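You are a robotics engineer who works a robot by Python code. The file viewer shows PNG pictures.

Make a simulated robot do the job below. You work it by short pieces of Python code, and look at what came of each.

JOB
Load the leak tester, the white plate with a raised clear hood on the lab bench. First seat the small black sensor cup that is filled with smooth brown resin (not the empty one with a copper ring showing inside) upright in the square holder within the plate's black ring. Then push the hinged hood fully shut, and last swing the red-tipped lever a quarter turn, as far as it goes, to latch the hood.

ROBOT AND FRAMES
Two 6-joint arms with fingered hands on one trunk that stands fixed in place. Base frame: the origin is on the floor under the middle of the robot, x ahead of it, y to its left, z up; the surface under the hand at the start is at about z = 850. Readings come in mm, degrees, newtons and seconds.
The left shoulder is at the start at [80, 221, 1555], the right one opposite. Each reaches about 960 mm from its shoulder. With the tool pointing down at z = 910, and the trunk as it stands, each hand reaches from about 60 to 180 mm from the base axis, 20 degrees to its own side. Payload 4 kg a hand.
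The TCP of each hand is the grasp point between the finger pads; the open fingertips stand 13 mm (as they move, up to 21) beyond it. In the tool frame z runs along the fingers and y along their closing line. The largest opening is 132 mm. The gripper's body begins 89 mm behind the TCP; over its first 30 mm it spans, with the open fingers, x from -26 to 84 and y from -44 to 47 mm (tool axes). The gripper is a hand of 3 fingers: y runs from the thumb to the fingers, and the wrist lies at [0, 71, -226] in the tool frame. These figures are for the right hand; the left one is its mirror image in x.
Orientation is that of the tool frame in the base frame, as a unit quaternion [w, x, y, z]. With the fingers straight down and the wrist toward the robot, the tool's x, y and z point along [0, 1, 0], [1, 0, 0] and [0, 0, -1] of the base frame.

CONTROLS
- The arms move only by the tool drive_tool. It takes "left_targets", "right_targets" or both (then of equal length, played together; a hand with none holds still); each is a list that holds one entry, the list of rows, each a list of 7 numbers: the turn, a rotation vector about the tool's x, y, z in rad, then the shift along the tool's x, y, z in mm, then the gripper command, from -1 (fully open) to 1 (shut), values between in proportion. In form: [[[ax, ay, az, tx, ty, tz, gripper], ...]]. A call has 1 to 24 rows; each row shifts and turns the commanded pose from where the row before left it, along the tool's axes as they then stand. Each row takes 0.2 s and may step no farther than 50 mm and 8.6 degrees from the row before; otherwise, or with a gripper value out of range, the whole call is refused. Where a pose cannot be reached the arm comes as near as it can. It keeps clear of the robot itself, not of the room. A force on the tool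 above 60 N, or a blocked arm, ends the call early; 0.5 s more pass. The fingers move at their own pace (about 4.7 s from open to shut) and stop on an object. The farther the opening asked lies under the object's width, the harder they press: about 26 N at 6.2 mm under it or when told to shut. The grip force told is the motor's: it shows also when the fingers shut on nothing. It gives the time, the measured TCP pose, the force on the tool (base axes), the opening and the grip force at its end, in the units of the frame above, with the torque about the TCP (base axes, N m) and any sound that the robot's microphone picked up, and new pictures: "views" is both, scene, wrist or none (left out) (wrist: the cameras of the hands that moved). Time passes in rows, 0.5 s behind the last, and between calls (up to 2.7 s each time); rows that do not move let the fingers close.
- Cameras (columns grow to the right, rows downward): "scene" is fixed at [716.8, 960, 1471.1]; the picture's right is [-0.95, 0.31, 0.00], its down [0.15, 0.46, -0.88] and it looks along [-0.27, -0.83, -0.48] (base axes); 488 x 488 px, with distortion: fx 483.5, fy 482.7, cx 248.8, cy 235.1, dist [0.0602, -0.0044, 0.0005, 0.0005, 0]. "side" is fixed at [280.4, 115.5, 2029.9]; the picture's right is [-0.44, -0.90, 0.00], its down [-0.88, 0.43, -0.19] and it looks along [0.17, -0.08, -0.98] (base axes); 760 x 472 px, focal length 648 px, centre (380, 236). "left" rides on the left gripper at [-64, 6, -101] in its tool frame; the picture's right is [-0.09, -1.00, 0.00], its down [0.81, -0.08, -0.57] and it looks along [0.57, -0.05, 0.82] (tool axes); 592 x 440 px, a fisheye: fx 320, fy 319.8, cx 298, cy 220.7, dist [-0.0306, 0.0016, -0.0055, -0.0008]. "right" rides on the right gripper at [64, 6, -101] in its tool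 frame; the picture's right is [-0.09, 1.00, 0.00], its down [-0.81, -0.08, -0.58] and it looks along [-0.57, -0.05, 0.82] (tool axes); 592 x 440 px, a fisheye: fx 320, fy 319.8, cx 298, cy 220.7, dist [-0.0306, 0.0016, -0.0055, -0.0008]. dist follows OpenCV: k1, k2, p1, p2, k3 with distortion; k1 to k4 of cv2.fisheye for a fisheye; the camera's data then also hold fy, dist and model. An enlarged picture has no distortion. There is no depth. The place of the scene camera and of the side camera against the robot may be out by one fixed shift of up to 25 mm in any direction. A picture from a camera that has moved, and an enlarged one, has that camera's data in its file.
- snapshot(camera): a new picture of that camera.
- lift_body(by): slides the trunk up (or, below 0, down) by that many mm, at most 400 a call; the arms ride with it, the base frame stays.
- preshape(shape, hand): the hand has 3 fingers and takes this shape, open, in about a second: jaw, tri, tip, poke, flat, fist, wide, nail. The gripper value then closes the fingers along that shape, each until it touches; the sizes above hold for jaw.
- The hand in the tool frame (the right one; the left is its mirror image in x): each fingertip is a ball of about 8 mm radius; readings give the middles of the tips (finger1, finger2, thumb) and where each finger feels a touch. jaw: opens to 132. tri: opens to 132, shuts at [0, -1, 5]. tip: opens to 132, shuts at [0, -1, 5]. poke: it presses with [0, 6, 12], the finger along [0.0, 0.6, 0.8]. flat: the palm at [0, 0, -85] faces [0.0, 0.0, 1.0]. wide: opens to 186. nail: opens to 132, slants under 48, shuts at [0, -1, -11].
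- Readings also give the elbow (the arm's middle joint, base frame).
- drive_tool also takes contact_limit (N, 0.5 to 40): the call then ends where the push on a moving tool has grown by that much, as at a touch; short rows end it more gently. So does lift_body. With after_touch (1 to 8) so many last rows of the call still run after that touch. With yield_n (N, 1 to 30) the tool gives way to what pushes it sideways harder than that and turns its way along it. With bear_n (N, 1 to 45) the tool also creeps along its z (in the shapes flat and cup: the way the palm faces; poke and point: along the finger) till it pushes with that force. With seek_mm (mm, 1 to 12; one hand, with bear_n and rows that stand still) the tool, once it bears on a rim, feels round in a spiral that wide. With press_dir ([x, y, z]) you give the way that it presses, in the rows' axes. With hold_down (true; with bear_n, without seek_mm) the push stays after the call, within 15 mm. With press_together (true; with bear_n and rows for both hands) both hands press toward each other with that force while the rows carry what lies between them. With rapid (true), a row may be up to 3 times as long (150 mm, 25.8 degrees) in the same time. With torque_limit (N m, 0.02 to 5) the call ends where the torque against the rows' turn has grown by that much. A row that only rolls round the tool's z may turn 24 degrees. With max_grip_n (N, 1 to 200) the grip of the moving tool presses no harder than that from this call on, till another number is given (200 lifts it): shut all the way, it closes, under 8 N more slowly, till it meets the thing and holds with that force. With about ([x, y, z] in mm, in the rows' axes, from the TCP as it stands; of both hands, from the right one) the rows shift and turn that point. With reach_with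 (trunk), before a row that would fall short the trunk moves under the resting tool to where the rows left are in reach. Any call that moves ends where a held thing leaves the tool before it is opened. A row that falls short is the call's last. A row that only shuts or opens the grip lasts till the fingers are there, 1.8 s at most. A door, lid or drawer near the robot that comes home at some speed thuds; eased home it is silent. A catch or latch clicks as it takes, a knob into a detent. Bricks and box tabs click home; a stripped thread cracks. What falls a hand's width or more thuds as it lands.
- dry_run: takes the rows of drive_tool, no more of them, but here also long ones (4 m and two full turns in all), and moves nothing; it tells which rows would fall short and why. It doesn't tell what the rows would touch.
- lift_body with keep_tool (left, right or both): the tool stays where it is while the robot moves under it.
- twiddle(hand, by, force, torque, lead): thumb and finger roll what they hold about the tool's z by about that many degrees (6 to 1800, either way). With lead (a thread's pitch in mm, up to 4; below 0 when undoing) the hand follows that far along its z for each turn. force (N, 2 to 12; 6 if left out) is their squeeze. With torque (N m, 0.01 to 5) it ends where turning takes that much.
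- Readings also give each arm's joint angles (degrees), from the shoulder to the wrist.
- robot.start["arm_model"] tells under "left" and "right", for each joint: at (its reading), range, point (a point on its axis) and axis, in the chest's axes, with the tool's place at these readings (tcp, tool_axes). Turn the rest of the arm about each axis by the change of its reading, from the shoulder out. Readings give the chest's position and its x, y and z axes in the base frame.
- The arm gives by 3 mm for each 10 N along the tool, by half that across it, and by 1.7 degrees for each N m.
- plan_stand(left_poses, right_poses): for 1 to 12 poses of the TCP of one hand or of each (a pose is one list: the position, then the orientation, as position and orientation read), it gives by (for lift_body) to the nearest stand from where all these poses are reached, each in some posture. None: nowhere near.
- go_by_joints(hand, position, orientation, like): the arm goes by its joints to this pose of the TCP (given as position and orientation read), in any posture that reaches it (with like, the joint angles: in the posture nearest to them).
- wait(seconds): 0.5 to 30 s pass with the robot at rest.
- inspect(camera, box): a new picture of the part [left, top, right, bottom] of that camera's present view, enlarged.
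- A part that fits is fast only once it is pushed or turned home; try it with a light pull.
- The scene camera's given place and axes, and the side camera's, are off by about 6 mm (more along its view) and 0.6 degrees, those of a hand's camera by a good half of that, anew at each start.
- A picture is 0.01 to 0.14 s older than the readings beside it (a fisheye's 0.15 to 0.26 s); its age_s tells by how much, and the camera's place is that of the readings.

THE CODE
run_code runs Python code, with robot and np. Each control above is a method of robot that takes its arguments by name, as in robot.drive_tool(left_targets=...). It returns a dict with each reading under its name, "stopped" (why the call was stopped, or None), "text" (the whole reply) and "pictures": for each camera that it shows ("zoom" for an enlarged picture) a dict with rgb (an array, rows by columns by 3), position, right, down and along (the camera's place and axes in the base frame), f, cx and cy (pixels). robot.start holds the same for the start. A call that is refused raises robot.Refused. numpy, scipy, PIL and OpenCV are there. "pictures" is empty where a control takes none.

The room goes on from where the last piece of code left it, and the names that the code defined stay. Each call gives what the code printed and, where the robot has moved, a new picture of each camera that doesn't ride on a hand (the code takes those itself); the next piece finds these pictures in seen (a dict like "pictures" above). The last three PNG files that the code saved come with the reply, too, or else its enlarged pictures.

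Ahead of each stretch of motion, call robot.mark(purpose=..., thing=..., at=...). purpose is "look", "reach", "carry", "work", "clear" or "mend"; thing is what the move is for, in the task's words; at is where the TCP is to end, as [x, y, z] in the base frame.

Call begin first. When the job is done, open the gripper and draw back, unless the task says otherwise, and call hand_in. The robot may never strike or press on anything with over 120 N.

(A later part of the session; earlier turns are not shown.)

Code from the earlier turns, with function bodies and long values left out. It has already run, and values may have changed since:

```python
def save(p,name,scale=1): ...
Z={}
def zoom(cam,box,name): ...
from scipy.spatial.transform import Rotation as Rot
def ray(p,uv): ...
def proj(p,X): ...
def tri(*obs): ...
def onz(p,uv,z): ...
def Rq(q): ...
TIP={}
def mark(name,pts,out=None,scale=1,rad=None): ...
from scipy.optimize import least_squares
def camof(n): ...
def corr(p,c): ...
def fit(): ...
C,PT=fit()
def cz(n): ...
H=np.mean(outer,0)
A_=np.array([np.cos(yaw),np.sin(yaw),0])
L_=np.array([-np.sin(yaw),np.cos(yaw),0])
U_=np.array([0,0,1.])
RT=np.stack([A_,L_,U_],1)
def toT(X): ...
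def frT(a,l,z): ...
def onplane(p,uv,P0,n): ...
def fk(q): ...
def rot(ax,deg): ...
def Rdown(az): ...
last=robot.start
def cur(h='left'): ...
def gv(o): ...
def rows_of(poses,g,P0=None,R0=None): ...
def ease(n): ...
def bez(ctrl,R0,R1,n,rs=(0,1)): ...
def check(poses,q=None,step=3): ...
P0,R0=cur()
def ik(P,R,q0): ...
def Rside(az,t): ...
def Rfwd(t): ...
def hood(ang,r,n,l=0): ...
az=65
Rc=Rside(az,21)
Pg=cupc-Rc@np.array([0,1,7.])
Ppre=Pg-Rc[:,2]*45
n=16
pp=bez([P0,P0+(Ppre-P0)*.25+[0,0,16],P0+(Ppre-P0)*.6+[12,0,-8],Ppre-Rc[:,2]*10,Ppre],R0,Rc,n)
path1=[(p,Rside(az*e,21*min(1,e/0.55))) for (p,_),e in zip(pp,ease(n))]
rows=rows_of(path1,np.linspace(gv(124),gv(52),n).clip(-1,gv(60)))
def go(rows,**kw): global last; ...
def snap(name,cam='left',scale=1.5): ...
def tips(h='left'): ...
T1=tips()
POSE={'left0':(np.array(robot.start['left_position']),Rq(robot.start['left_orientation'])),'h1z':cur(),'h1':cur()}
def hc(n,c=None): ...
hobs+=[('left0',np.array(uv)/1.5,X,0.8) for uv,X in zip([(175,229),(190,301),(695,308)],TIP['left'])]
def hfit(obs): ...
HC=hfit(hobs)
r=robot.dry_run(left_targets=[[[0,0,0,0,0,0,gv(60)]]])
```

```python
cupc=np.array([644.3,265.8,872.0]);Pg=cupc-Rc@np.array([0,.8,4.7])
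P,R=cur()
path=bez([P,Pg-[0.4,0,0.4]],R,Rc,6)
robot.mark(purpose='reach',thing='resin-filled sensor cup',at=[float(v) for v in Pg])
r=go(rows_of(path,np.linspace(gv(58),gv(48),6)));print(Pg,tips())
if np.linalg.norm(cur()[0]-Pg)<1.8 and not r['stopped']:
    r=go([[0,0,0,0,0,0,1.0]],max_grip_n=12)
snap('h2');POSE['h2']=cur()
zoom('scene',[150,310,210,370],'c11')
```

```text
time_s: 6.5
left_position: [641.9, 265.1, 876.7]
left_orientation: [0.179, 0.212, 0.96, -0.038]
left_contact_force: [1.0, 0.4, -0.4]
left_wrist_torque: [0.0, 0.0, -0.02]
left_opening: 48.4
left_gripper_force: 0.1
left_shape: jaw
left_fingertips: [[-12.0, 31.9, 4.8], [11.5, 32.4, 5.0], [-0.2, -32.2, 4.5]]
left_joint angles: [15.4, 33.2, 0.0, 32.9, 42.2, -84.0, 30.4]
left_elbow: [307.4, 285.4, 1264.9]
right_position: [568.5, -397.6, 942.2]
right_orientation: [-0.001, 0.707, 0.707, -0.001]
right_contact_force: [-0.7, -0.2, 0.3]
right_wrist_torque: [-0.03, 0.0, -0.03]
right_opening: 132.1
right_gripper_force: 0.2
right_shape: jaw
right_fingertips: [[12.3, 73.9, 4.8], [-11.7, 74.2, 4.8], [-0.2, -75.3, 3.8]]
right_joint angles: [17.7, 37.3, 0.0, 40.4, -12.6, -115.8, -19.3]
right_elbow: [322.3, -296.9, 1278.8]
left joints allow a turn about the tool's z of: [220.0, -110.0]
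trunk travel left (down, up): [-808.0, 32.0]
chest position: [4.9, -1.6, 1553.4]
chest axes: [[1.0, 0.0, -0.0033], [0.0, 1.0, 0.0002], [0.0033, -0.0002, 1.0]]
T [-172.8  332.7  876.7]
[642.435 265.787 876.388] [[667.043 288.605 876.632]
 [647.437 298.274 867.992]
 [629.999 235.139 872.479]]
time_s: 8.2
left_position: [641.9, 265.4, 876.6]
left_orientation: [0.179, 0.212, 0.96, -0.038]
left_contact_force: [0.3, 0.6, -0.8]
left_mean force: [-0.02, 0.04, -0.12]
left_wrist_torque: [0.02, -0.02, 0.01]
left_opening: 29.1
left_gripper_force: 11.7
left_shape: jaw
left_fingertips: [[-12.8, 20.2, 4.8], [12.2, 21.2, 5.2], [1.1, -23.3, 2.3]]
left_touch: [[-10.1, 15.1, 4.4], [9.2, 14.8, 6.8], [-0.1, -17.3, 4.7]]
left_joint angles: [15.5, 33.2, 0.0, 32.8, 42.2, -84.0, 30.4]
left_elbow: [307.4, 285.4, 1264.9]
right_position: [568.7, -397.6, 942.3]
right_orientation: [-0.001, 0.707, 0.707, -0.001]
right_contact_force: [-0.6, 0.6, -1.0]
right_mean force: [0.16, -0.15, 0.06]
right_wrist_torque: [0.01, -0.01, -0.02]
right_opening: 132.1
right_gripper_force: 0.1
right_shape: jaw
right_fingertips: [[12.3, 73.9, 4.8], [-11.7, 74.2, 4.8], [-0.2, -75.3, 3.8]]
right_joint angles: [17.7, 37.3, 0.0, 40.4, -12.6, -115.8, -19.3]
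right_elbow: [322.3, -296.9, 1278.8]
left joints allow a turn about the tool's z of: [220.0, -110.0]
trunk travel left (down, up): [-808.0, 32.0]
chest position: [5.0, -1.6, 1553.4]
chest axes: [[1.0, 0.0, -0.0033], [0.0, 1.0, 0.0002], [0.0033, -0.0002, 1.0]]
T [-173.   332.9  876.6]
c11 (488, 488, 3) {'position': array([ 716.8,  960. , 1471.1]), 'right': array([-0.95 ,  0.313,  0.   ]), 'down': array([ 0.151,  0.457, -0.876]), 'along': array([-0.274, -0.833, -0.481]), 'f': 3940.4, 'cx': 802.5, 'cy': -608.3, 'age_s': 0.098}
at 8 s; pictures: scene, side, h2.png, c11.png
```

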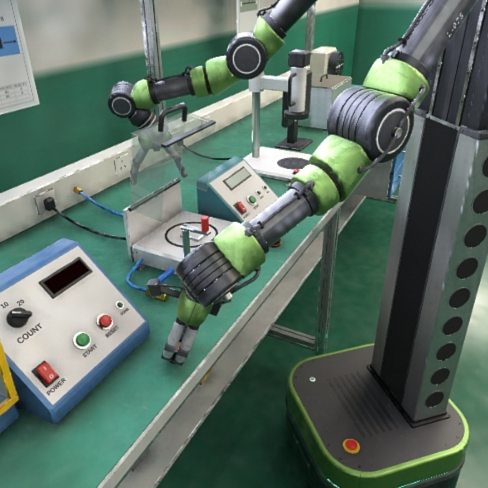

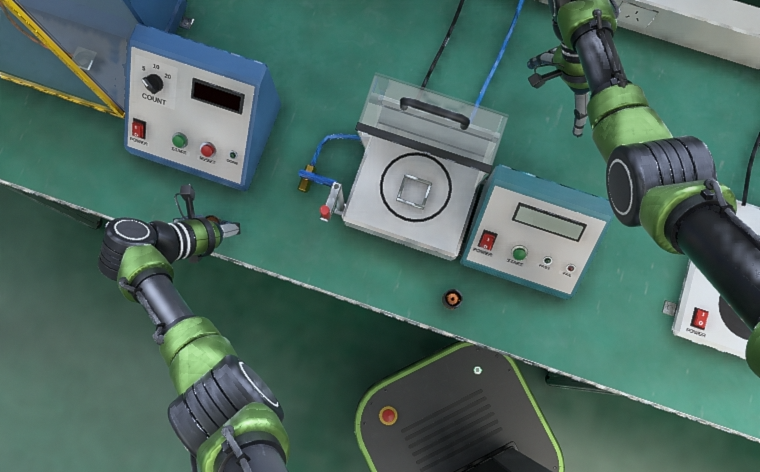

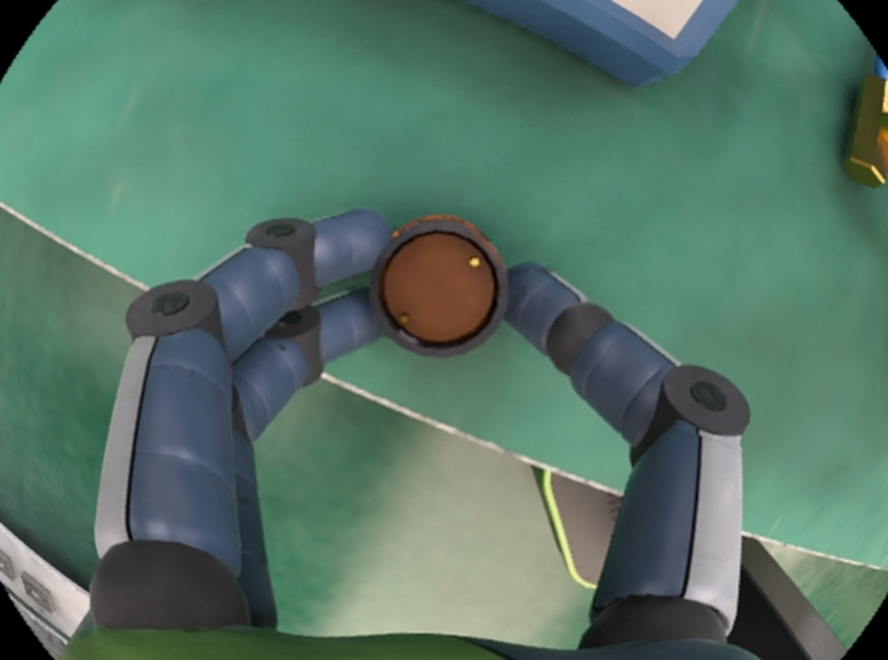

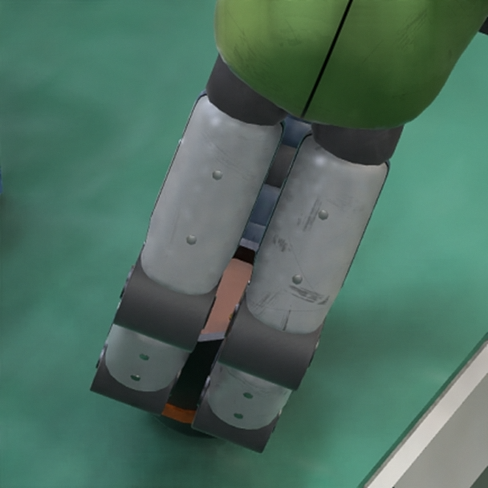

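```python
zoom('left',[213,110,373,270],'h2z');POSE['h2z']=cur()
Pgr,Rgr=cur()
cup_t=Rgr.T@(np.array([644.0,265.8,850.5])-Pgr);print('cup bottom in tool',cup_t)
Rh=Rside(51,21)
Pseat=frT(0,0,900)-Rh@cup_t;Ph=Pseat+[0,0,19]
path2=bez([Pgr,Pgr+[0,0,85],frT(-185,260,958),frT(-200,50,960),frT(-205,-35,955),frT(-80,0,956),Ph],Rgr,Rh,22,(0.1,0.9))
check(path2,step=2)
rows=rows_of(path2,1.0)
r=robot.dry_run(left_targets=[rows]);print(r['text']);print(Ph+np.array(last['left_fingertips'])@Rh.T)
if 'fall short' not in r['text']:
    robot.mark(purpose='carry',thing='resin-filled sensor cup to the square holder',at=[float(v) for v in Pseat])
    go(rows);print(Ph);snap('h3');POSE['h3']=cur();zoom('left',[213,110,373,270],'h3z');POSE['h3z']=cur()
```

```text
h2z (592, 592, 3) {'position': array([666.7, 260.2, 993.3]), 'right': array([-0.34 , -0.94 ,  0.032]), 'down': array([-0.909,  0.337,  0.245]), 'along': array([-0.241,  0.054, -0.969]), 'f': 1103.3, 'cx': 315.3, 'cy': 413.1, 'age_s': 0.238}
cup bottom in tool [ 7.771  1.17  24.98 ]
0 [-173.   332.8  879.7] [ 15.  34.   0.  32.  42. -84.  30.] 0.0 wrist [-273.2  371.1 1090.4] elbow [ 312.  284. 1265.]
2 [-173.6  329.   902. ] [ 15.  29.   0.  44.  42. -89.  35.] 0.0 wrist [-273.8  367.3 1112.7] elbow [ 289.  277. 1247.]
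4 [-176.9  301.7  931.3] [ 14.  22.   0.  61.  42. -96.  42.] 0.0 wrist [-276.7  340.9 1142. ] elbow [ 249.  263. 1221.]
6 [-181.6  249.4  947. ] [  11.   14.    0.   76.   43. -100.   47.] 0.0 wrist [-280.   292.1 1157.7] elbow [ 202.  245. 1200.]
8 [-184.4  185.7  953.9] [   7.    6.    0.   87.   44. -101.   51.] 0.0 wrist [-281.1  232.2 1164.6] elbow [ 153.  229. 1186.]
10 [-181.9  117.1  956.4] [  0.  -1.   0.  96.  44. -99.  56.] 0.0 wrist [-276.5  167.7 1167.1] elbow [ 108.  220. 1179.]
12 [-165.8   50.5  956.4] [ -9.  -6.   0. 100.  44. -94.  61.] 0.0 wrist [-258.3  105.1 1167.1] elbow [  82.  220. 1178.]
14 [-122.1    5.8  954.3] [-19.  -3.   0.  97.  44. -89.  66.] 0.0 wrist [-212.3   64.  1165. ] elbow [  99.  214. 1179.]
16 [-68.3  -3.3 951.3] [-23.   5.   0.  88.  44. -86.  66.] 0.0 wrist [-156.5   58.  1161.9] elbow [ 144.  193. 1185.]
18 [-27.3  -2.  948. ] [-25.  11.   0.  79.  44. -84.  66.] 0.0 wrist [-114.8   60.3 1158.7] elbow [ 180.  174. 1195.]
20 [ -4.6  -1.3 945.5] [-26.  15.   0.  74.  44. -82.  65.] 0.0 wrist [ -92.2   60.9 1156.1] elbow [ 200.  163. 1203.]
21 [ -1.6  -1.3 945.1] [-26.  15.   0.  73.  44. -82.  65.] 0.0 wrist [ -89.1   60.9 1155.7] elbow [ 203.  161. 1204.]
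every row is in reach
left fingertips at the last pose, as now bent (base frame): [[553.0, -85.0, 946.0], [535.0, -71.0, 938.0], [516.0, -111.0, 944.0]]
[[ 551.406  -85.47   945.212]
 [ 534.008  -70.095  935.879]
 [ 513.249 -110.546  942.565]]
time_s: 13.4
left_position: [530.6, -93.6, 945.7]
left_orientation: [0.171, 0.326, 0.928, -0.059]
left_contact_force: [-0.1, -0.8, -0.1]
left_wrist_torque: [0.01, -0.02, 0.01]
left_opening: 29.0
left_gripper_force: 12.2
left_shape: jaw
left_fingertips: [[-12.8, 20.2, 4.8], [12.2, 21.2, 5.2], [1.1, -23.3, 2.3]]
left_touch: [[-10.1, 15.3, 3.9], [9.6, 15.9, 6.4], [-0.5, -17.6, 4.2]]
left_joint angles: [-25.9, 15.1, 0.0, 73.8, 43.9, -82.0, 65.8]
left_elbow: [199.5, 165.6, 1202.1]
right_position: [569.1, -400.5, 942.0]
right_orientation: [-0.001, 0.707, 0.707, -0.001]
right_contact_force: [-0.2, 0.1, -0.9]
right_wrist_torque: [0.0, -0.03, -0.02]
right_opening: 132.1
right_gripper_force: 0.1
right_shape: jaw
right_fingertips: [[12.3, 73.9, 4.8], [-11.7, 74.2, 4.8], [-0.2, -75.3, 3.8]]
right_joint angles: [17.7, 37.5, 0.0, 40.1, -12.5, -115.7, -19.2]
right_elbow: [327.9, -298.1, 1284.3]
left joints allow a turn about the tool's z of: [260.0, -90.0]
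trunk travel left (down, up): [-808.0, 32.0]
chest position: [4.2, -1.5, 1555.1]
chest axes: [[1.0, 0.0, -0.0029], [0.0, 1.0, 0.001], [0.0029, -0.001, 1.0]]
T [  1.   -0.3 945.7]
[528.07  -92.566 945.106]
h3z (592, 592, 3) {'position': array([ 551.8, -104.1, 1061.7]), 'right': array([-0.554, -0.832,  0.033]), 'down': array([-0.801,  0.544,  0.248]), 'along': array([-0.224,  0.111, -0.968]), 'f': 1103.3, 'cx': 315.3, 'cy': 413.1, 'age_s': 0.24}
at 13 s; pictures: scene, side, h2z.png, h3.png, h3z.png
```

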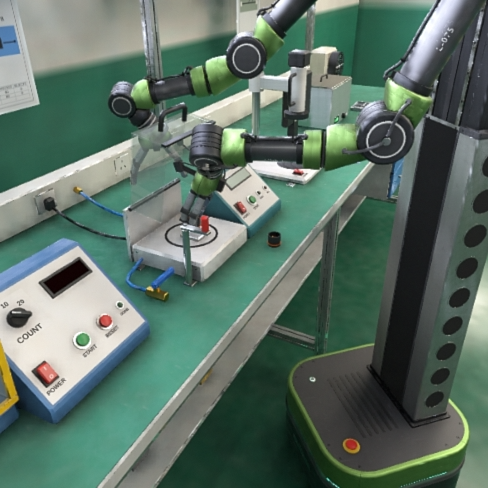

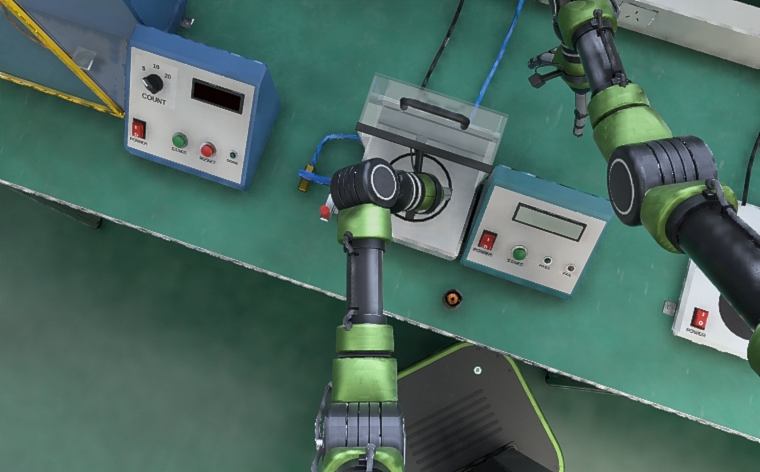

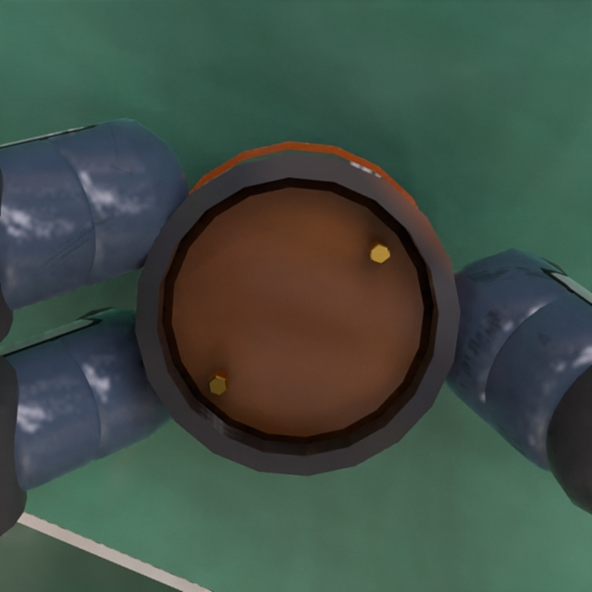

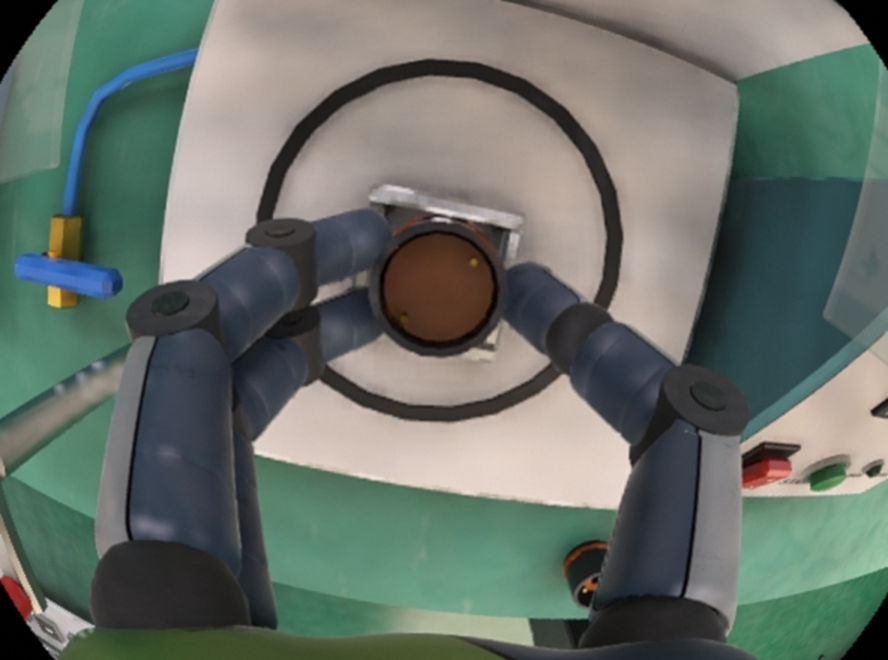

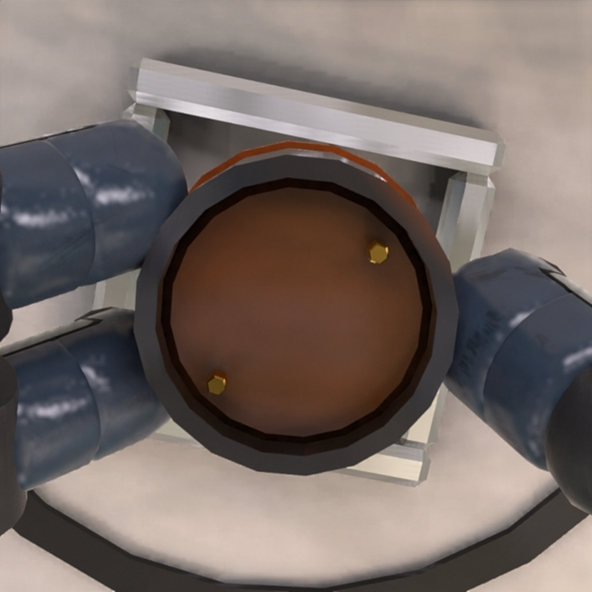

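```python
p=hc('h3z')
print('cup top',toT(onz(p,(297,314),949.6)), 'dia',np.linalg.norm(onz(p,(135,314),949.6)-onz(p,(459,314),949.6)))
cs=[onz(p,uv,905.5) for uv in[(135,59),(507,133),(425,487)]]
print([toT(c) for c in cs],toT((cs[0]+cs[2])/2))
p=hc('h3')
rg=[toT(onz(p,np.array(uv)/1.5,901)) for uv in[(440,59),(435,422),(622,240),(257,215),(310,110),(570,112),(555,378)]]
rg=np.array(rg);s=least_squares(lambda x:np.hypot(rg[:,0]-x[0],rg[:,1]-x[1])-x[2],[0,0,60]);print('ring hand',s.x,s.fun)
rg=np.array([toT(onz(cz('s3'),uv,901)) for uv in [(172,220),(599,220),(385,13),(385,428)]]);s=least_squares(lambda x:np.hypot(rg[:,0]-x[0],rg[:,1]-x[1])-x[2],[0,0,60]);print('ring side',s.x,s.fun)
P,R=cur();print('kin',toT(P+R@cup_t))
zoom('scene',[150,170,240,260],'c12');save(Z['c12'],'c12.png',1.5)
```

```text
cup top [  0.6  -1.3 949.6] dia 34.003529228596264
[array([ 24. ,  25. , 905.5]), array([ 24.3, -27.4, 905.5]), array([-28.7, -27.3, 905.5])] [ -2.3  -1.2 905.5]
ring hand [ 8.209 -0.587 65.648] [-0.31   0.352  0.12  -0.058  0.08   0.318 -0.502]
ring side [10.319  0.294 65.746] [-0.173 -0.172  0.171  0.174]
kin [  2.4   1.1 919.6]
c12 (488, 488, 3) {'position': array([ 716.8,  960. , 1471.1]), 'right': array([-0.95 ,  0.313,  0.   ]), 'down': array([ 0.151,  0.457, -0.876]), 'along': array([-0.274, -0.833, -0.481]), 'f': 2618.5, 'cx': 534.5, 'cy': 352.9, 'age_s': 0.1}
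at 13 s; pictures: c12.png
```

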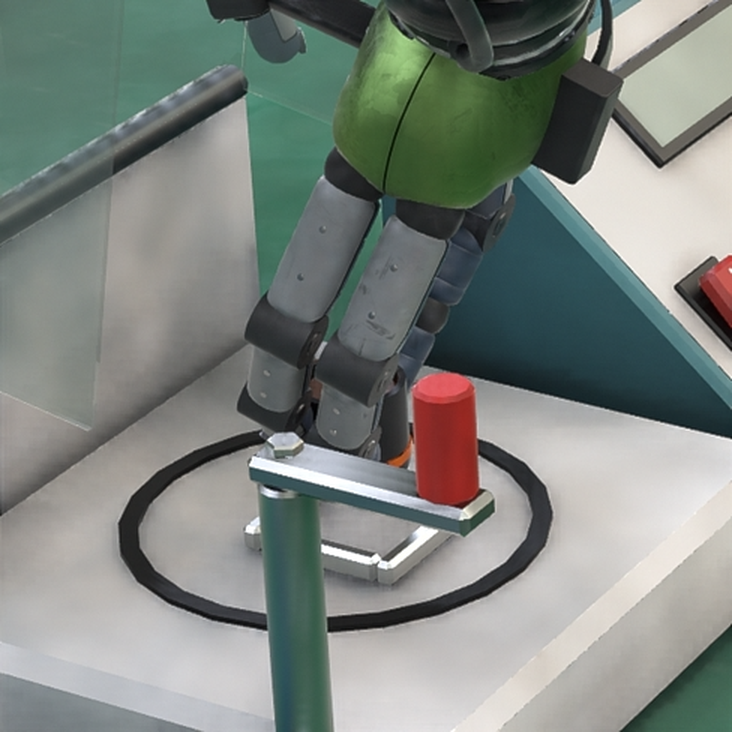

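```python
P,R=cur();d=-2.7*A_-0.3*L_
path=[(P+d*f-U_*dz,R) for f,dz in[(.5,3),(1,7),(1,11),(1,14),(1,16.5),(1,18.5),(1,20),(1,21),(1,22),(1,23)]]
r=go(rows_of(path,1.0),contact_limit=3)
P,R=cur();print('cup bottom',toT(P+R@cup_t),toT(tips()))
zoom('left',[213,110,373,270],'h4z');POSE['h4z']=cur();zoom('scene',[160,190,230,260],'c13');save(Z['c13'],'c13.png',1.5)
```

```text
time_s: 15.6
left_position: [526.9, -91.0, 925.3]
left_orientation: [0.172, 0.327, 0.928, -0.059]
left_contact_force: [-0.1, -0.7, 1.1]
left_wrist_torque: [0.02, 0.0, 0.01]
left_opening: 29.0
left_gripper_force: 12.1
left_shape: jaw
left_fingertips: [[-12.8, 20.2, 4.8], [12.2, 21.2, 5.2], [1.1, -23.3, 2.3]]
left_touch: [[-9.6, 15.3, 4.4], [9.0, 14.9, 6.1], [-1.5, -17.4, 4.0]]
left_joint angles: [-25.8, 15.1, 0.0, 70.3, 44.3, -79.5, 63.2]
left_elbow: [199.5, 165.6, 1202.1]
right_position: [569.0, -400.5, 942.2]
right_orientation: [-0.001, 0.707, 0.707, -0.001]
right_contact_force: [0.5, -0.1, 0.1]
right_wrist_torque: [-0.03, 0.04, 0.0]
right_opening: 132.1
right_gripper_force: 0.0
right_shape: jaw
right_fingertips: [[12.3, 73.9, 4.8], [-11.7, 74.2, 4.8], [-0.2, -75.3, 3.8]]
right_joint angles: [17.7, 37.5, 0.0, 40.1, -12.5, -115.7, -19.2]
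right_elbow: [327.9, -298.1, 1284.3]
left joints allow a turn about the tool's z of: [250.0, -80.0]
trunk travel left (down, up): [-808.0, 32.0]
chest position: [4.0, -1.5, 1555.2]
chest axes: [[1.0, 0.0, -0.0027], [0.0, 1.0, 0.001], [0.0027, -0.001, 1.0]]
T [ -3.5  -1.  925.3]
cup bottom [ -2.    0.4 899.2] [[  8.   20.5 925.5]
 [-15.2  19.1 916.1]
 [ -1.3 -24.2 922.7]]
h4z (592, 592, 3) {'position': array([ 550.4, -102. , 1042. ]), 'right': array([-0.554, -0.832,  0.032]), 'down': array([-0.802,  0.544,  0.246]), 'along': array([-0.222,  0.111, -0.969]), 'f': 1103.3, 'cx': 315.3, 'cy': 413.1, 'age_s': 0.241}
c13 (488, 488, 3) {'position': array([ 716.8,  960. , 1471.1]), 'right': array([-0.95 ,  0.313,  0.   ]), 'down': array([ 0.151,  0.457, -0.876]), 'along': array([-0.274, -0.833, -0.481]), 'f': 3367.5, 'cx': 618.0, 'cy': 314.3, 'age_s': 0.101}
at 16 s; pictures: scene, side, h4z.png, c13.png
```

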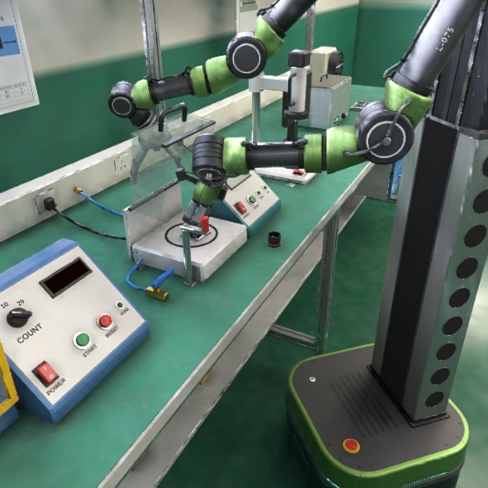

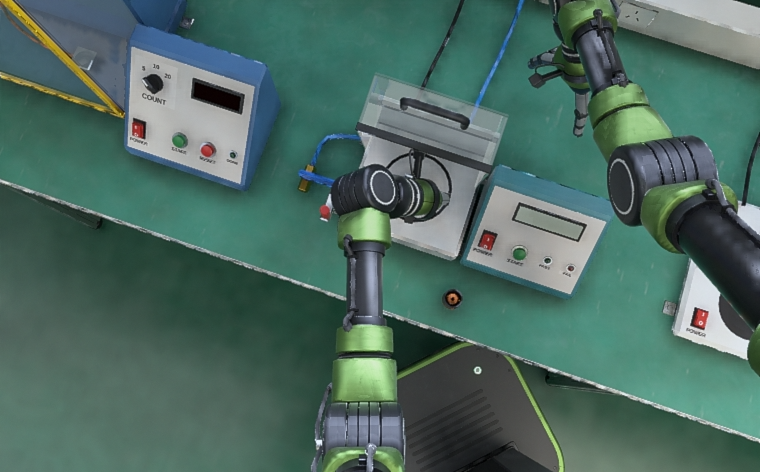

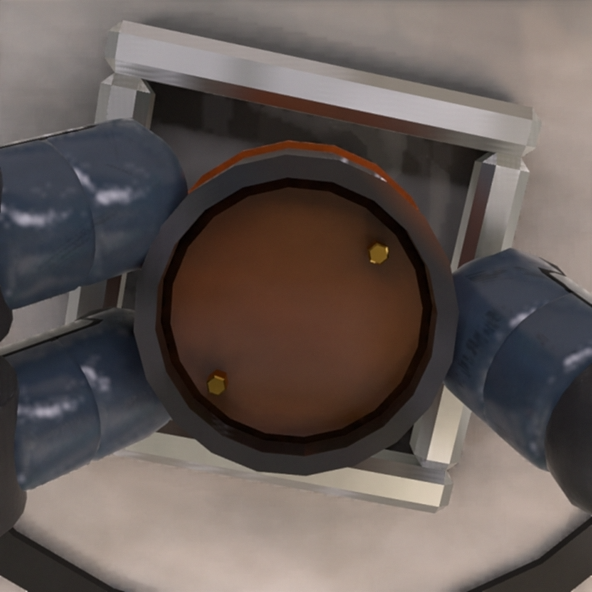

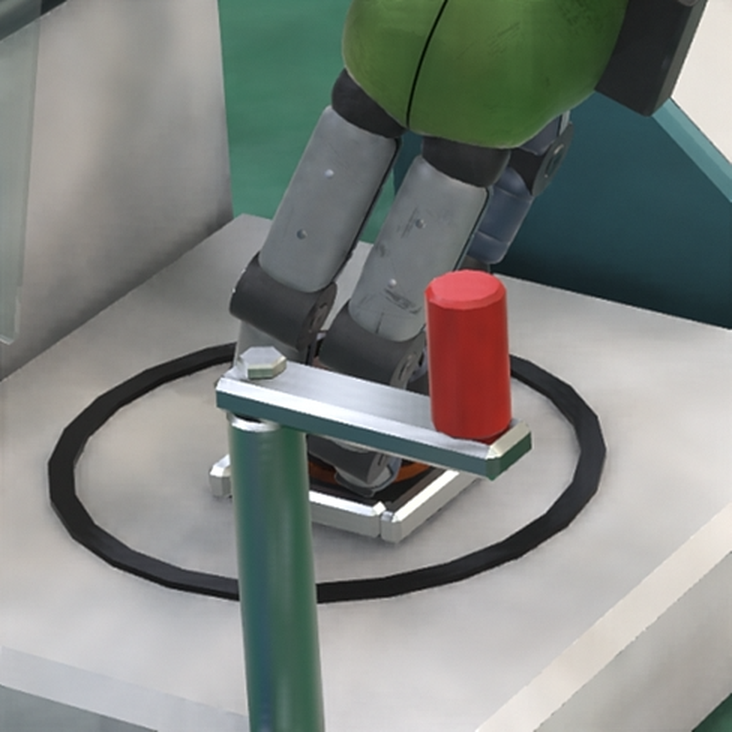

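```python
print(r['stopped'])
print(robot.dry_run(left_targets=[[[0,0,0,0,0,0,1.0]]])['text'],tips())
p=hc('h4z')
print('cup top',toT(onz(p,(297,314),929.2)))
for z in(904,905.5):
    cs=[onz(p,uv,z) for uv in[(112,19),(542,109),(447,514)]]
    print([toT(c) for c in cs],toT((cs[0]+cs[2])/2))
print(toT(tri((hc('h4z'),(125,21)),(hc('h3z'),(143,59)))[0]),toT(tri((hc('h4z'),(531,106)),(hc('h3z'),(497,130)))[0]))
```

```text
None
every row is in reach
left fingertips at the last pose, as now bent (base frame): [[551.0, -83.0, 923.0], [533.0, -69.0, 915.0], [514.0, -110.0, 921.0]] [[ 550.21   -83.819  925.452]
 [ 532.766  -68.481  916.146]
 [ 512.148 -109.026  922.689]]
cup top [ -1.9  -0.7 929.2]
[array([ 25.1,  26.6, 904. ]), array([ 24.9, -26.7, 904. ]), array([-28.8, -26.8, 904. ])] [ -1.9  -0.1 904. ]
[array([ 25. ,  26.4, 905.5]), array([ 24.8, -26.3, 905.5]), array([-28.3, -26.4, 905.5])] [ -1.7   0.  905.5]
[ 23.   19.6 940.3] [ 25.  -26.7 898.8]
at 16 s; pictures: scene, side
```

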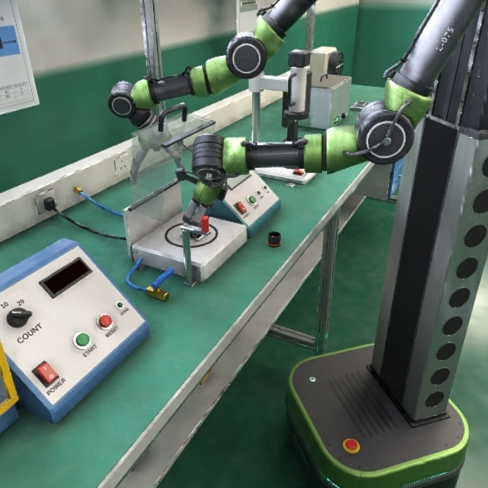

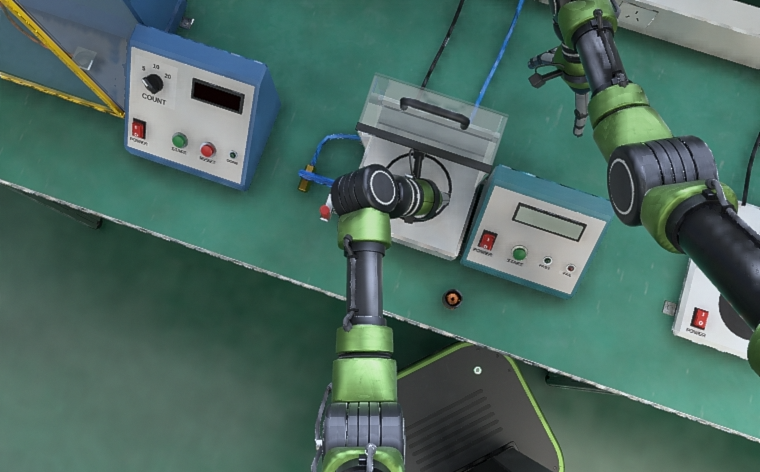

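```python
P,R=cur()
r=go(rows_of([(P-U_*dz,R) for dz in(1,2,3,4)],1.0),contact_limit=3);print(r['stopped'])
P,R=cur();print('cup bottom',toT(P+R@cup_t),toT(tips()))
zoom('left',[213,110,373,270],'h5z');POSE['h5z']=cur();zoom('scene',[160,190,230,260],'c13');save(Z['c13'],'c13.png',1.5)
```

```text
time_s: 16.6
left_position: [528.1, -91.8, 925.6]
left_orientation: [0.172, 0.327, 0.928, -0.059]
left_contact_force: [0.7, 0.3, 1.2]
left_wrist_torque: [0.03, 0.0, 0.01]
left_opening: 29.0
left_gripper_force: 12.4
left_shape: jaw
left_fingertips: [[-12.8, 20.2, 4.8], [11.8, 19.5, 5.0], [1.1, -23.3, 2.3]]
left_touch: [[-10.6, 14.6, 3.5], [9.1, 15.3, 5.9], [-0.5, -17.6, 3.9]]
left_joint angles: [-25.7, 15.2, 0.0, 70.2, 44.3, -79.6, 63.2]
left_elbow: [202.1, 162.6, 1201.3]
right_position: [569.5, -400.5, 942.1]
right_orientation: [-0.001, 0.707, 0.707, -0.001]
right_contact_force: [0.2, 0.1, 0.1]
right_wrist_torque: [-0.01, -0.02, -0.02]
right_opening: 132.1
right_gripper_force: 0.1
right_shape: jaw
right_fingertips: [[12.3, 73.9, 4.8], [-11.7, 74.2, 4.8], [-0.2, -75.3, 3.8]]
right_joint angles: [17.7, 37.5, 0.0, 40.0, -12.5, -115.6, -19.2]
right_elbow: [327.9, -298.1, 1284.3]
left joints allow a turn about the tool's z of: [250.0, -80.0]
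trunk travel left (down, up): [-808.0, 32.0]
chest position: [4.2, -1.6, 1555.1]
chest axes: [[1.0, 0.0, -0.0029], [0.0, 1.0, 0.0011], [0.0029, -0.0011, 1.0]]
stopped in row 3 (left hand): the force on the tool changed by as much as was asked; the commanded pose now lies on the row's line, as far along as the tool got
T [ -2.1  -0.8 925.6]
stopped in row 3 (left hand): the force on the tool changed by as much as was asked; the commanded pose now lies on the row's line, as far along as the tool got
cup bottom [ -0.6   0.6 899.5] [[  9.4  20.7 925.8]
 [-13.3  17.7 916.8]
 [  0.1 -24.  923. ]]
h5z (592, 592, 3) {'position': array([ 551.4, -102. , 1042.6]), 'right': array([-0.554, -0.832,  0.033]), 'down': array([-0.802,  0.544,  0.246]), 'along': array([-0.223,  0.111, -0.969]), 'f': 1103.3, 'cx': 315.3, 'cy': 413.1, 'age_s': 0.251}
c13 (488, 488, 3) {'position': array([ 716.8,  960. , 1471.1]), 'right': array([-0.95 ,  0.313,  0.   ]), 'down': array([ 0.151,  0.457, -0.876]), 'along': array([-0.274, -0.833, -0.481]), 'f': 3367.5, 'cx': 618.0, 'cy': 314.3, 'age_s': 0.111}
at 17 s; pictures: scene, side, h5z.png, c13.png
```

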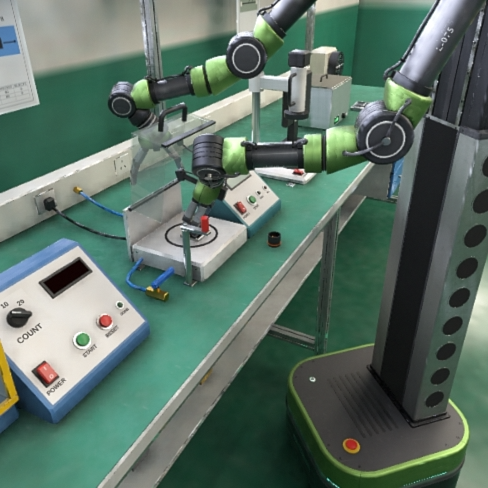

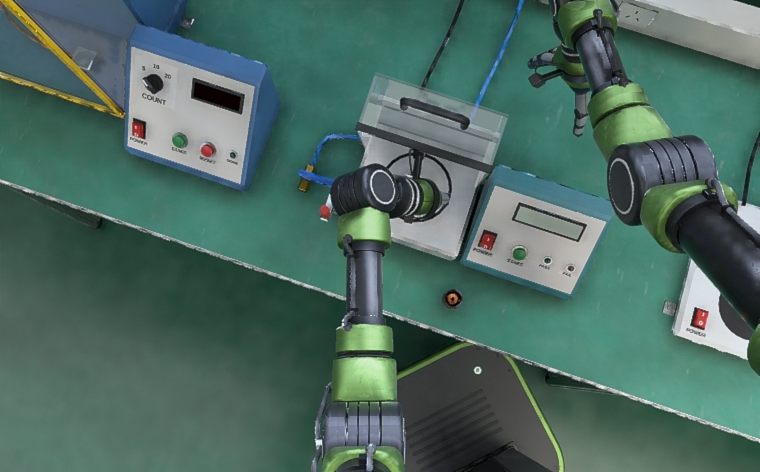

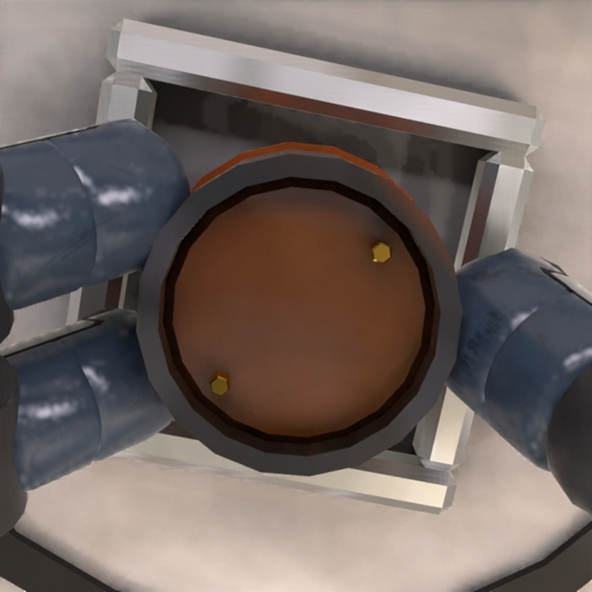

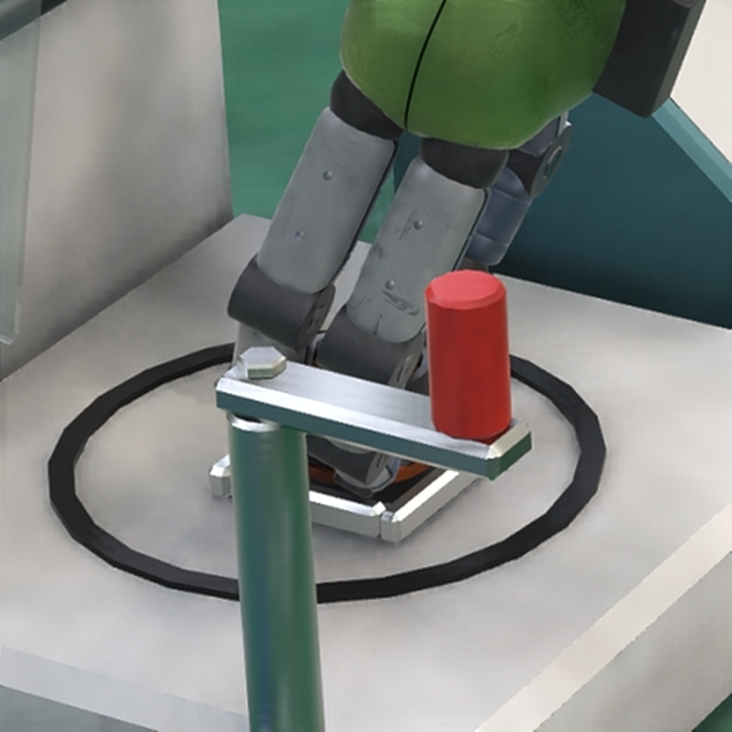

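```python
def intool(n,uv,x):
    P,R=POSE[n];return (R.T@(onplane(hc(n),np.array(uv)/1.5,P+R[:,0]*x,R[:,0])-P)).round(1)
for n,pts in[('left0',[((103,320),-22),((141,239),-21),((744,410),-10),((703,335),-5)]),('h1',[((122,315),-22),((217,233),-21),((738,405),-10),((625,340),-6)]),('h2',[((170,305),-22),((280,230),-21),((708,395),-10),((578,335),-6)])]:
    print(n,[intool(n,uv,x) for uv,x in pts])
zoom('scene',[140,92,225,160],'c14');save(Z['c14'],'c14.png',2)
zoom('side',[385,80,485,150],'s14');save(Z['s14'],'s14.png',1.5)
```

```text
left0 [array([-22. ,  54.7, -52.8]), array([-21. ,  67.1, -20.4]), array([-10. , -59.7, -50.1]), array([ -5. , -67.4, -17.6])]
h1 [array([-22. ,  54.1, -50. ]), array([-21. ,  50.6, -15.9]), array([-10. , -57. , -48.1]), array([ -6. , -40.4, -23.3])]
h2 [array([-22. ,  44.1, -46.9]), array([-21. ,  34.6, -14.9]), array([-10. , -51. , -45.7]), array([ -6. , -29.8, -23.4])]
c14 (488, 488, 3) {'position': array([ 716.8,  960. , 1471.1]), 'right': array([-0.95 ,  0.313,  0.   ]), 'down': array([ 0.151,  0.457, -0.876]), 'along': array([-0.274, -0.833, -0.481]), 'f': 2784.9, 'cx': 624.3, 'cy': 870.5, 'age_s': 0.111}
s14 (472, 760, 3) {'position': array([ 280.4,  115.5, 2029.9]), 'right': array([-0.438, -0.899,  0.   ]), 'down': array([-0.882,  0.43 , -0.192]), 'along': array([ 0.173, -0.084, -0.981]), 'f': 4372.1, 'cx': 9.1, 'cy': 1051.9, 'age_s': 0.071}
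at 17 s; pictures: c14.png, s14.png
```

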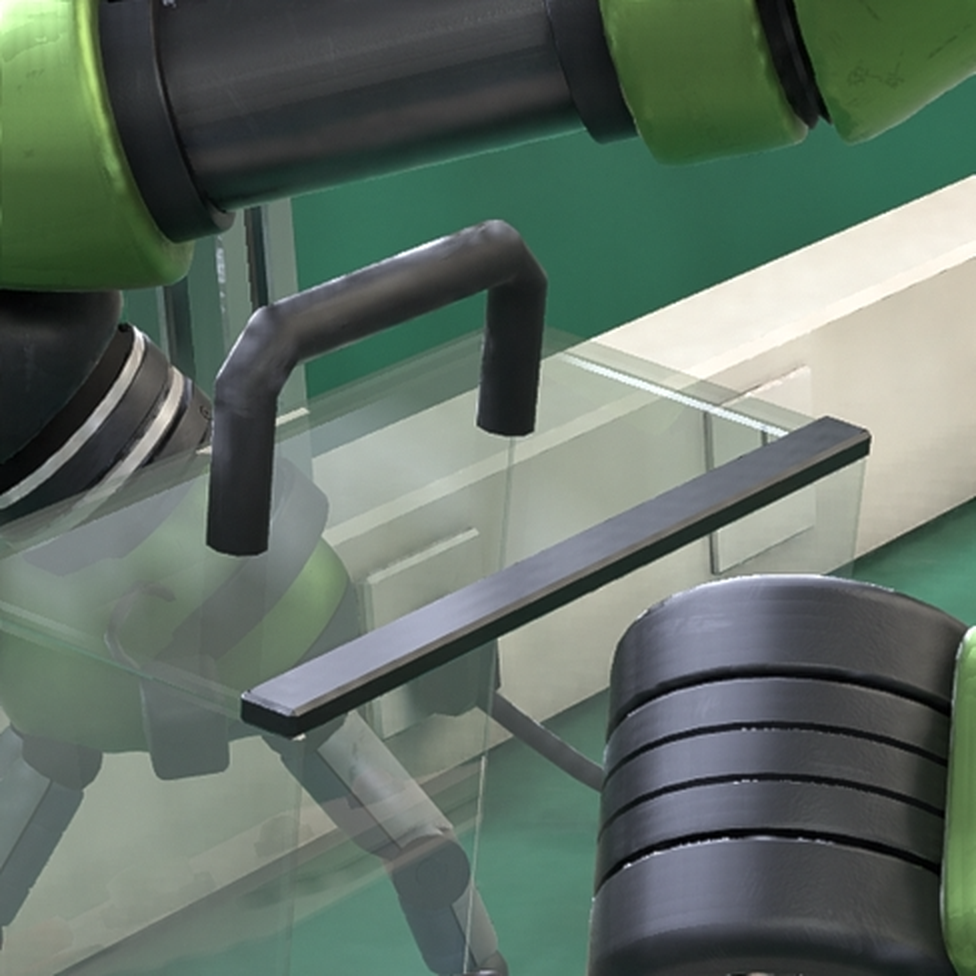

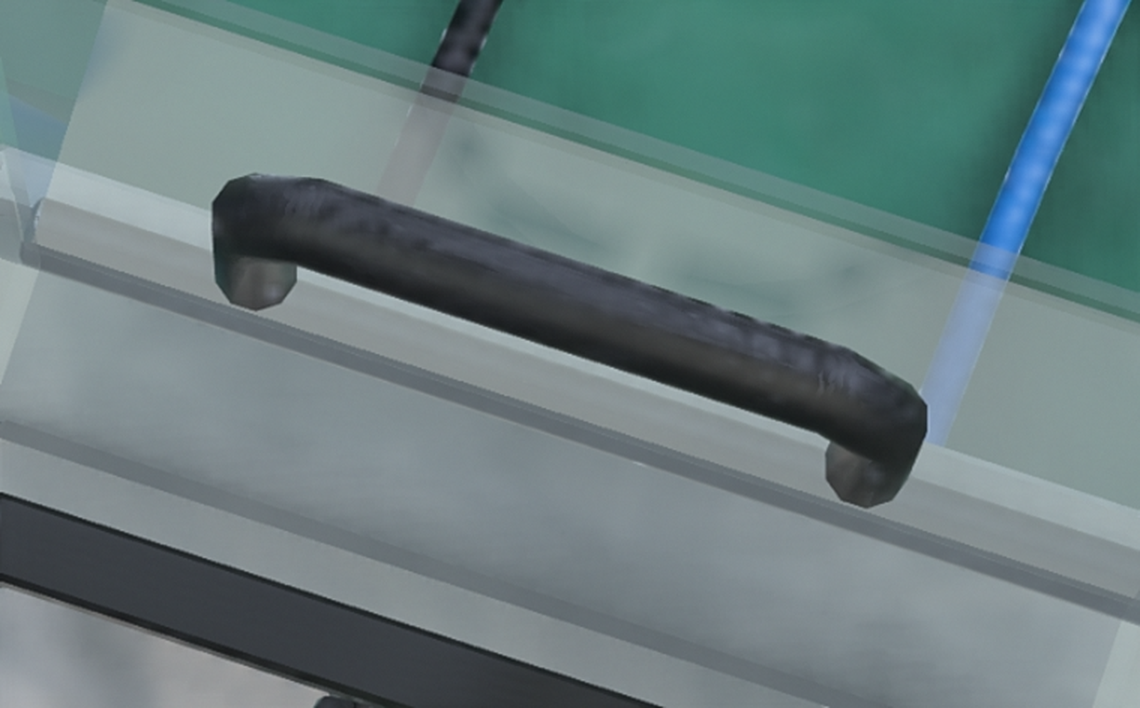

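```python
def line2(p,uv):
    o,d=ray(p,uv);o=(o-H)@RT;d=d@RT;return o[[0,2]],d[[0,2]]/np.linalg.norm(d[[0,2]])
def isect(l1,l2):
    t=np.linalg.solve(np.stack([l1[1],-l2[1]],1),l2[0]-l1[0]);return l1[0]+t[0]*l1[1]
bar=isect(line2(cz('c14'),(195,292.5/2)),line2(cz('s14'),(380,304.5/1.5)));print('bar',bar)
def dist2(l,x):v=x-l[0];return v[0]*l[1][1]-v[1]*l[1][0]
print([dist2(line2(cz('c14'),(195,v/2)),bar) for v in(263,322)],[dist2(line2(cz('s14'),(380,v/1.5)),bar) for v in(259,350)])
HG=np.array([107.8,990.5]);rb=np.linalg.norm(bar-HG);b0=np.degrees(np.arctan2(bar[1]-HG[1],HG[0]-bar[0]));print(rb,b0)
# hand spheres (tool frame) and obstacle points (tester frame)
def hand_sph(o):
    h=o/2+8;s=[]
    for x in(-12,12):s+=[(x,h,5,8),(x,h+14,-15,10),(x,min(h+23,56),-47,12),(x,35,-75,12)]
    s+=[(0,-h,4,8),(0,-h-10,-20,10),(0,max(-h-28,-60),-46,12),(0,-35,-75,12),(0,-20,-110,30),(0,20,-110,30),(0,15,-145,35),(0,40,-185,35),(0,71,-226,62),(-68,6,-107,20),(-45,6,-110,10),(36,0,-115,20)]
    return np.array(s,float)
def hood_pts(ang):
    p=[]
    for l in np.linspace(-100,100,21):
        p+=[hood(ang,r,0,l) for r in np.linspace(0,187,20)]+[hood(ang,188,n,l) for n in np.linspace(0,-88,10)]
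    for l in(-100,100):p+=[hood(ang,r,n,l) for r in np.linspace(0,187,20) for n in np.linspace(0,-88,10)]
    return np.array(p)
lever_pts=np.array([frT(-59,122,z) for z in range(860,1001,10)]+[frT(a,122,996) for a in range(-115,-55,10)]+[frT(-108.4,122,z) for z in(1005,1013,1021)])
def clear(poses,o,pts):
    out=[]
    for i,(P,R) in enumerate(poses):
        s=hand_sph(o[i] if np.ndim(o) else o);c=P+s[:,:3]@R.T
        D=np.linalg.norm(c[:,None]-pts[None],axis=2).min(1)-s[:,3];out.append((int(D.min()),int(D.argmin())))
    return out
Rk=Rfwd(57);Pbar=frT(bar[0],0,bar[1])
Pk=Pbar-Rk@np.array([0,-2,0.]);Pkpre=Pk-Rk[:,2]*40
P,R=cur()
pathA=bez([P,P+[0,0,55]-A_*15,frT(-150,0,985),frT(-185,0,1080),frT(-150,0,1250),Pkpre-Rk[:,2]*50,Pkpre],R,Rk,24,(0.1,0.85))
check(pathA+[(Pk,Rk)],step=2)
print(clear(pathA+[(Pk,Rk)],[46]*12+[26]*13,hood_pts(80)));print(clear(pathA,46,lever_pts))
```

```text
bar [  36.04  1206.137]
[np.float64(5.009655259824683), np.float64(-4.997637637440874)] [np.float64(5.688259597920819), np.float64(-5.701978646222358)]
227.263708373227 71.59358062499182
0 [ -2.8  -0.8 927.8] [-26.  16.   0.  70.  44. -80.  63.] 0.0 wrist [ -90.3   60.5 1138.7] elbow [ 204.  160. 1205.]
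2 [-12.   -0.7 942.2] [-25.  14.   0.  75.  44. -82.  65.] 0.0 wrist [ -99.5   60.6 1153.1] elbow [ 194.  166. 1200.]
4 [-36.3  -0.6 962. ] [-24.  10.   0.  84.  43. -87.  66.] 0.0 wrist [-124.    59.  1173.3] elbow [ 171.  179. 1192.]
6 [-70.6  -0.5 986.9] [-24.   4.   0.  96.  38. -94.  59.] 0.0 wrist [-161.2   46.5 1200.2] elbow [ 135.  195. 1183.]
8 [-105.4   -0.3 1023. ] [ -24.   -2.    0.  108.   33. -101.   48.] 0.0 wrist [-202.2   32.4 1236.2] elbow [ 100.  211. 1179.]
10 [-128.8   -0.1 1072.5] [ -24.   -6.    0.  120.   27. -109.   36.] 0.0 wrist [-235.2   18.9 1282.7] elbow [  78.  221. 1178.]
12 [-132.1   -0.1 1128.6] [ -25.   -6.    0.  129.   20. -116.   23.] 0.0 wrist [-250.9    8.2 1332.9] elbow [  80.  220. 1178.]
14 [-115.4   -0.  1180.7] [ -26.   -2.    0.  133.   14. -121.    9.] 0.0 wrist [-247.5    1.7 1376.8] elbow [ 103.  208. 1179.]
16 [ -83.5   -0.  1219.2] [ -28.    4.    0.  133.    8. -122.   -5.] 0.0 wrist [-228.1   -0.4 1406.2] elbow [ 136.  191. 1184.]
18 [ -45.5   -0.  1237.2] [ -29.    9.    0.  128.    5. -121.  -12.] 0.0 wrist [-196.2   -0.  1419.4] elbow [ 166.  172. 1192.]
20 [ -14.4   -0.  1237. ] [ -31.   13.    0.  123.    5. -120.  -11.] 0.0 wrist [-165.1   -0.  1419.2] elbow [ 185.  158. 1199.]
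22 [   1.6   -0.  1230.8] [ -31.   15.    0.  120.    4. -118.  -11.] 0.0 wrist [-149.1   -0.  1413. ] elbow [ 192.  153. 1202.]
24 [  37.1   -0.  1207.8] [ -32.   17.    0.  111.    4. -112.  -11.] 0.0 wrist [-113.6   -0.  1390. ] elbow [ 203.  143. 1207.]
[(19, 16), (21, 16), (26, 16), (36, 16), (51, 16), (45, 17), (44, 17), (54, 17), (72, 17), (93, 17), (101, 1), (94, 1), (94, 0), (87, 0), (83, 0), (83, 0), (81, 8), (71, 8), (62, 8), (55, 8), (49, 8), (45, 8), (41, 8), (39, 8), (12, 8)]
[(63, 6), (62, 6), (61, 6), (60, 6), (60, 2), (62, 6), (62, 6), (67, 6), (72, 5), (85, 5), (99, 4), (119, 4), (144, 4), (169, 4), (181, 8), (193, 8), (204, 8), (212, 10), (215, 10), (216, 10), (216, 10), (214, 10), (213, 10), (212, 10)]
at 17 s; pictures: none, as the robot has not moved
```

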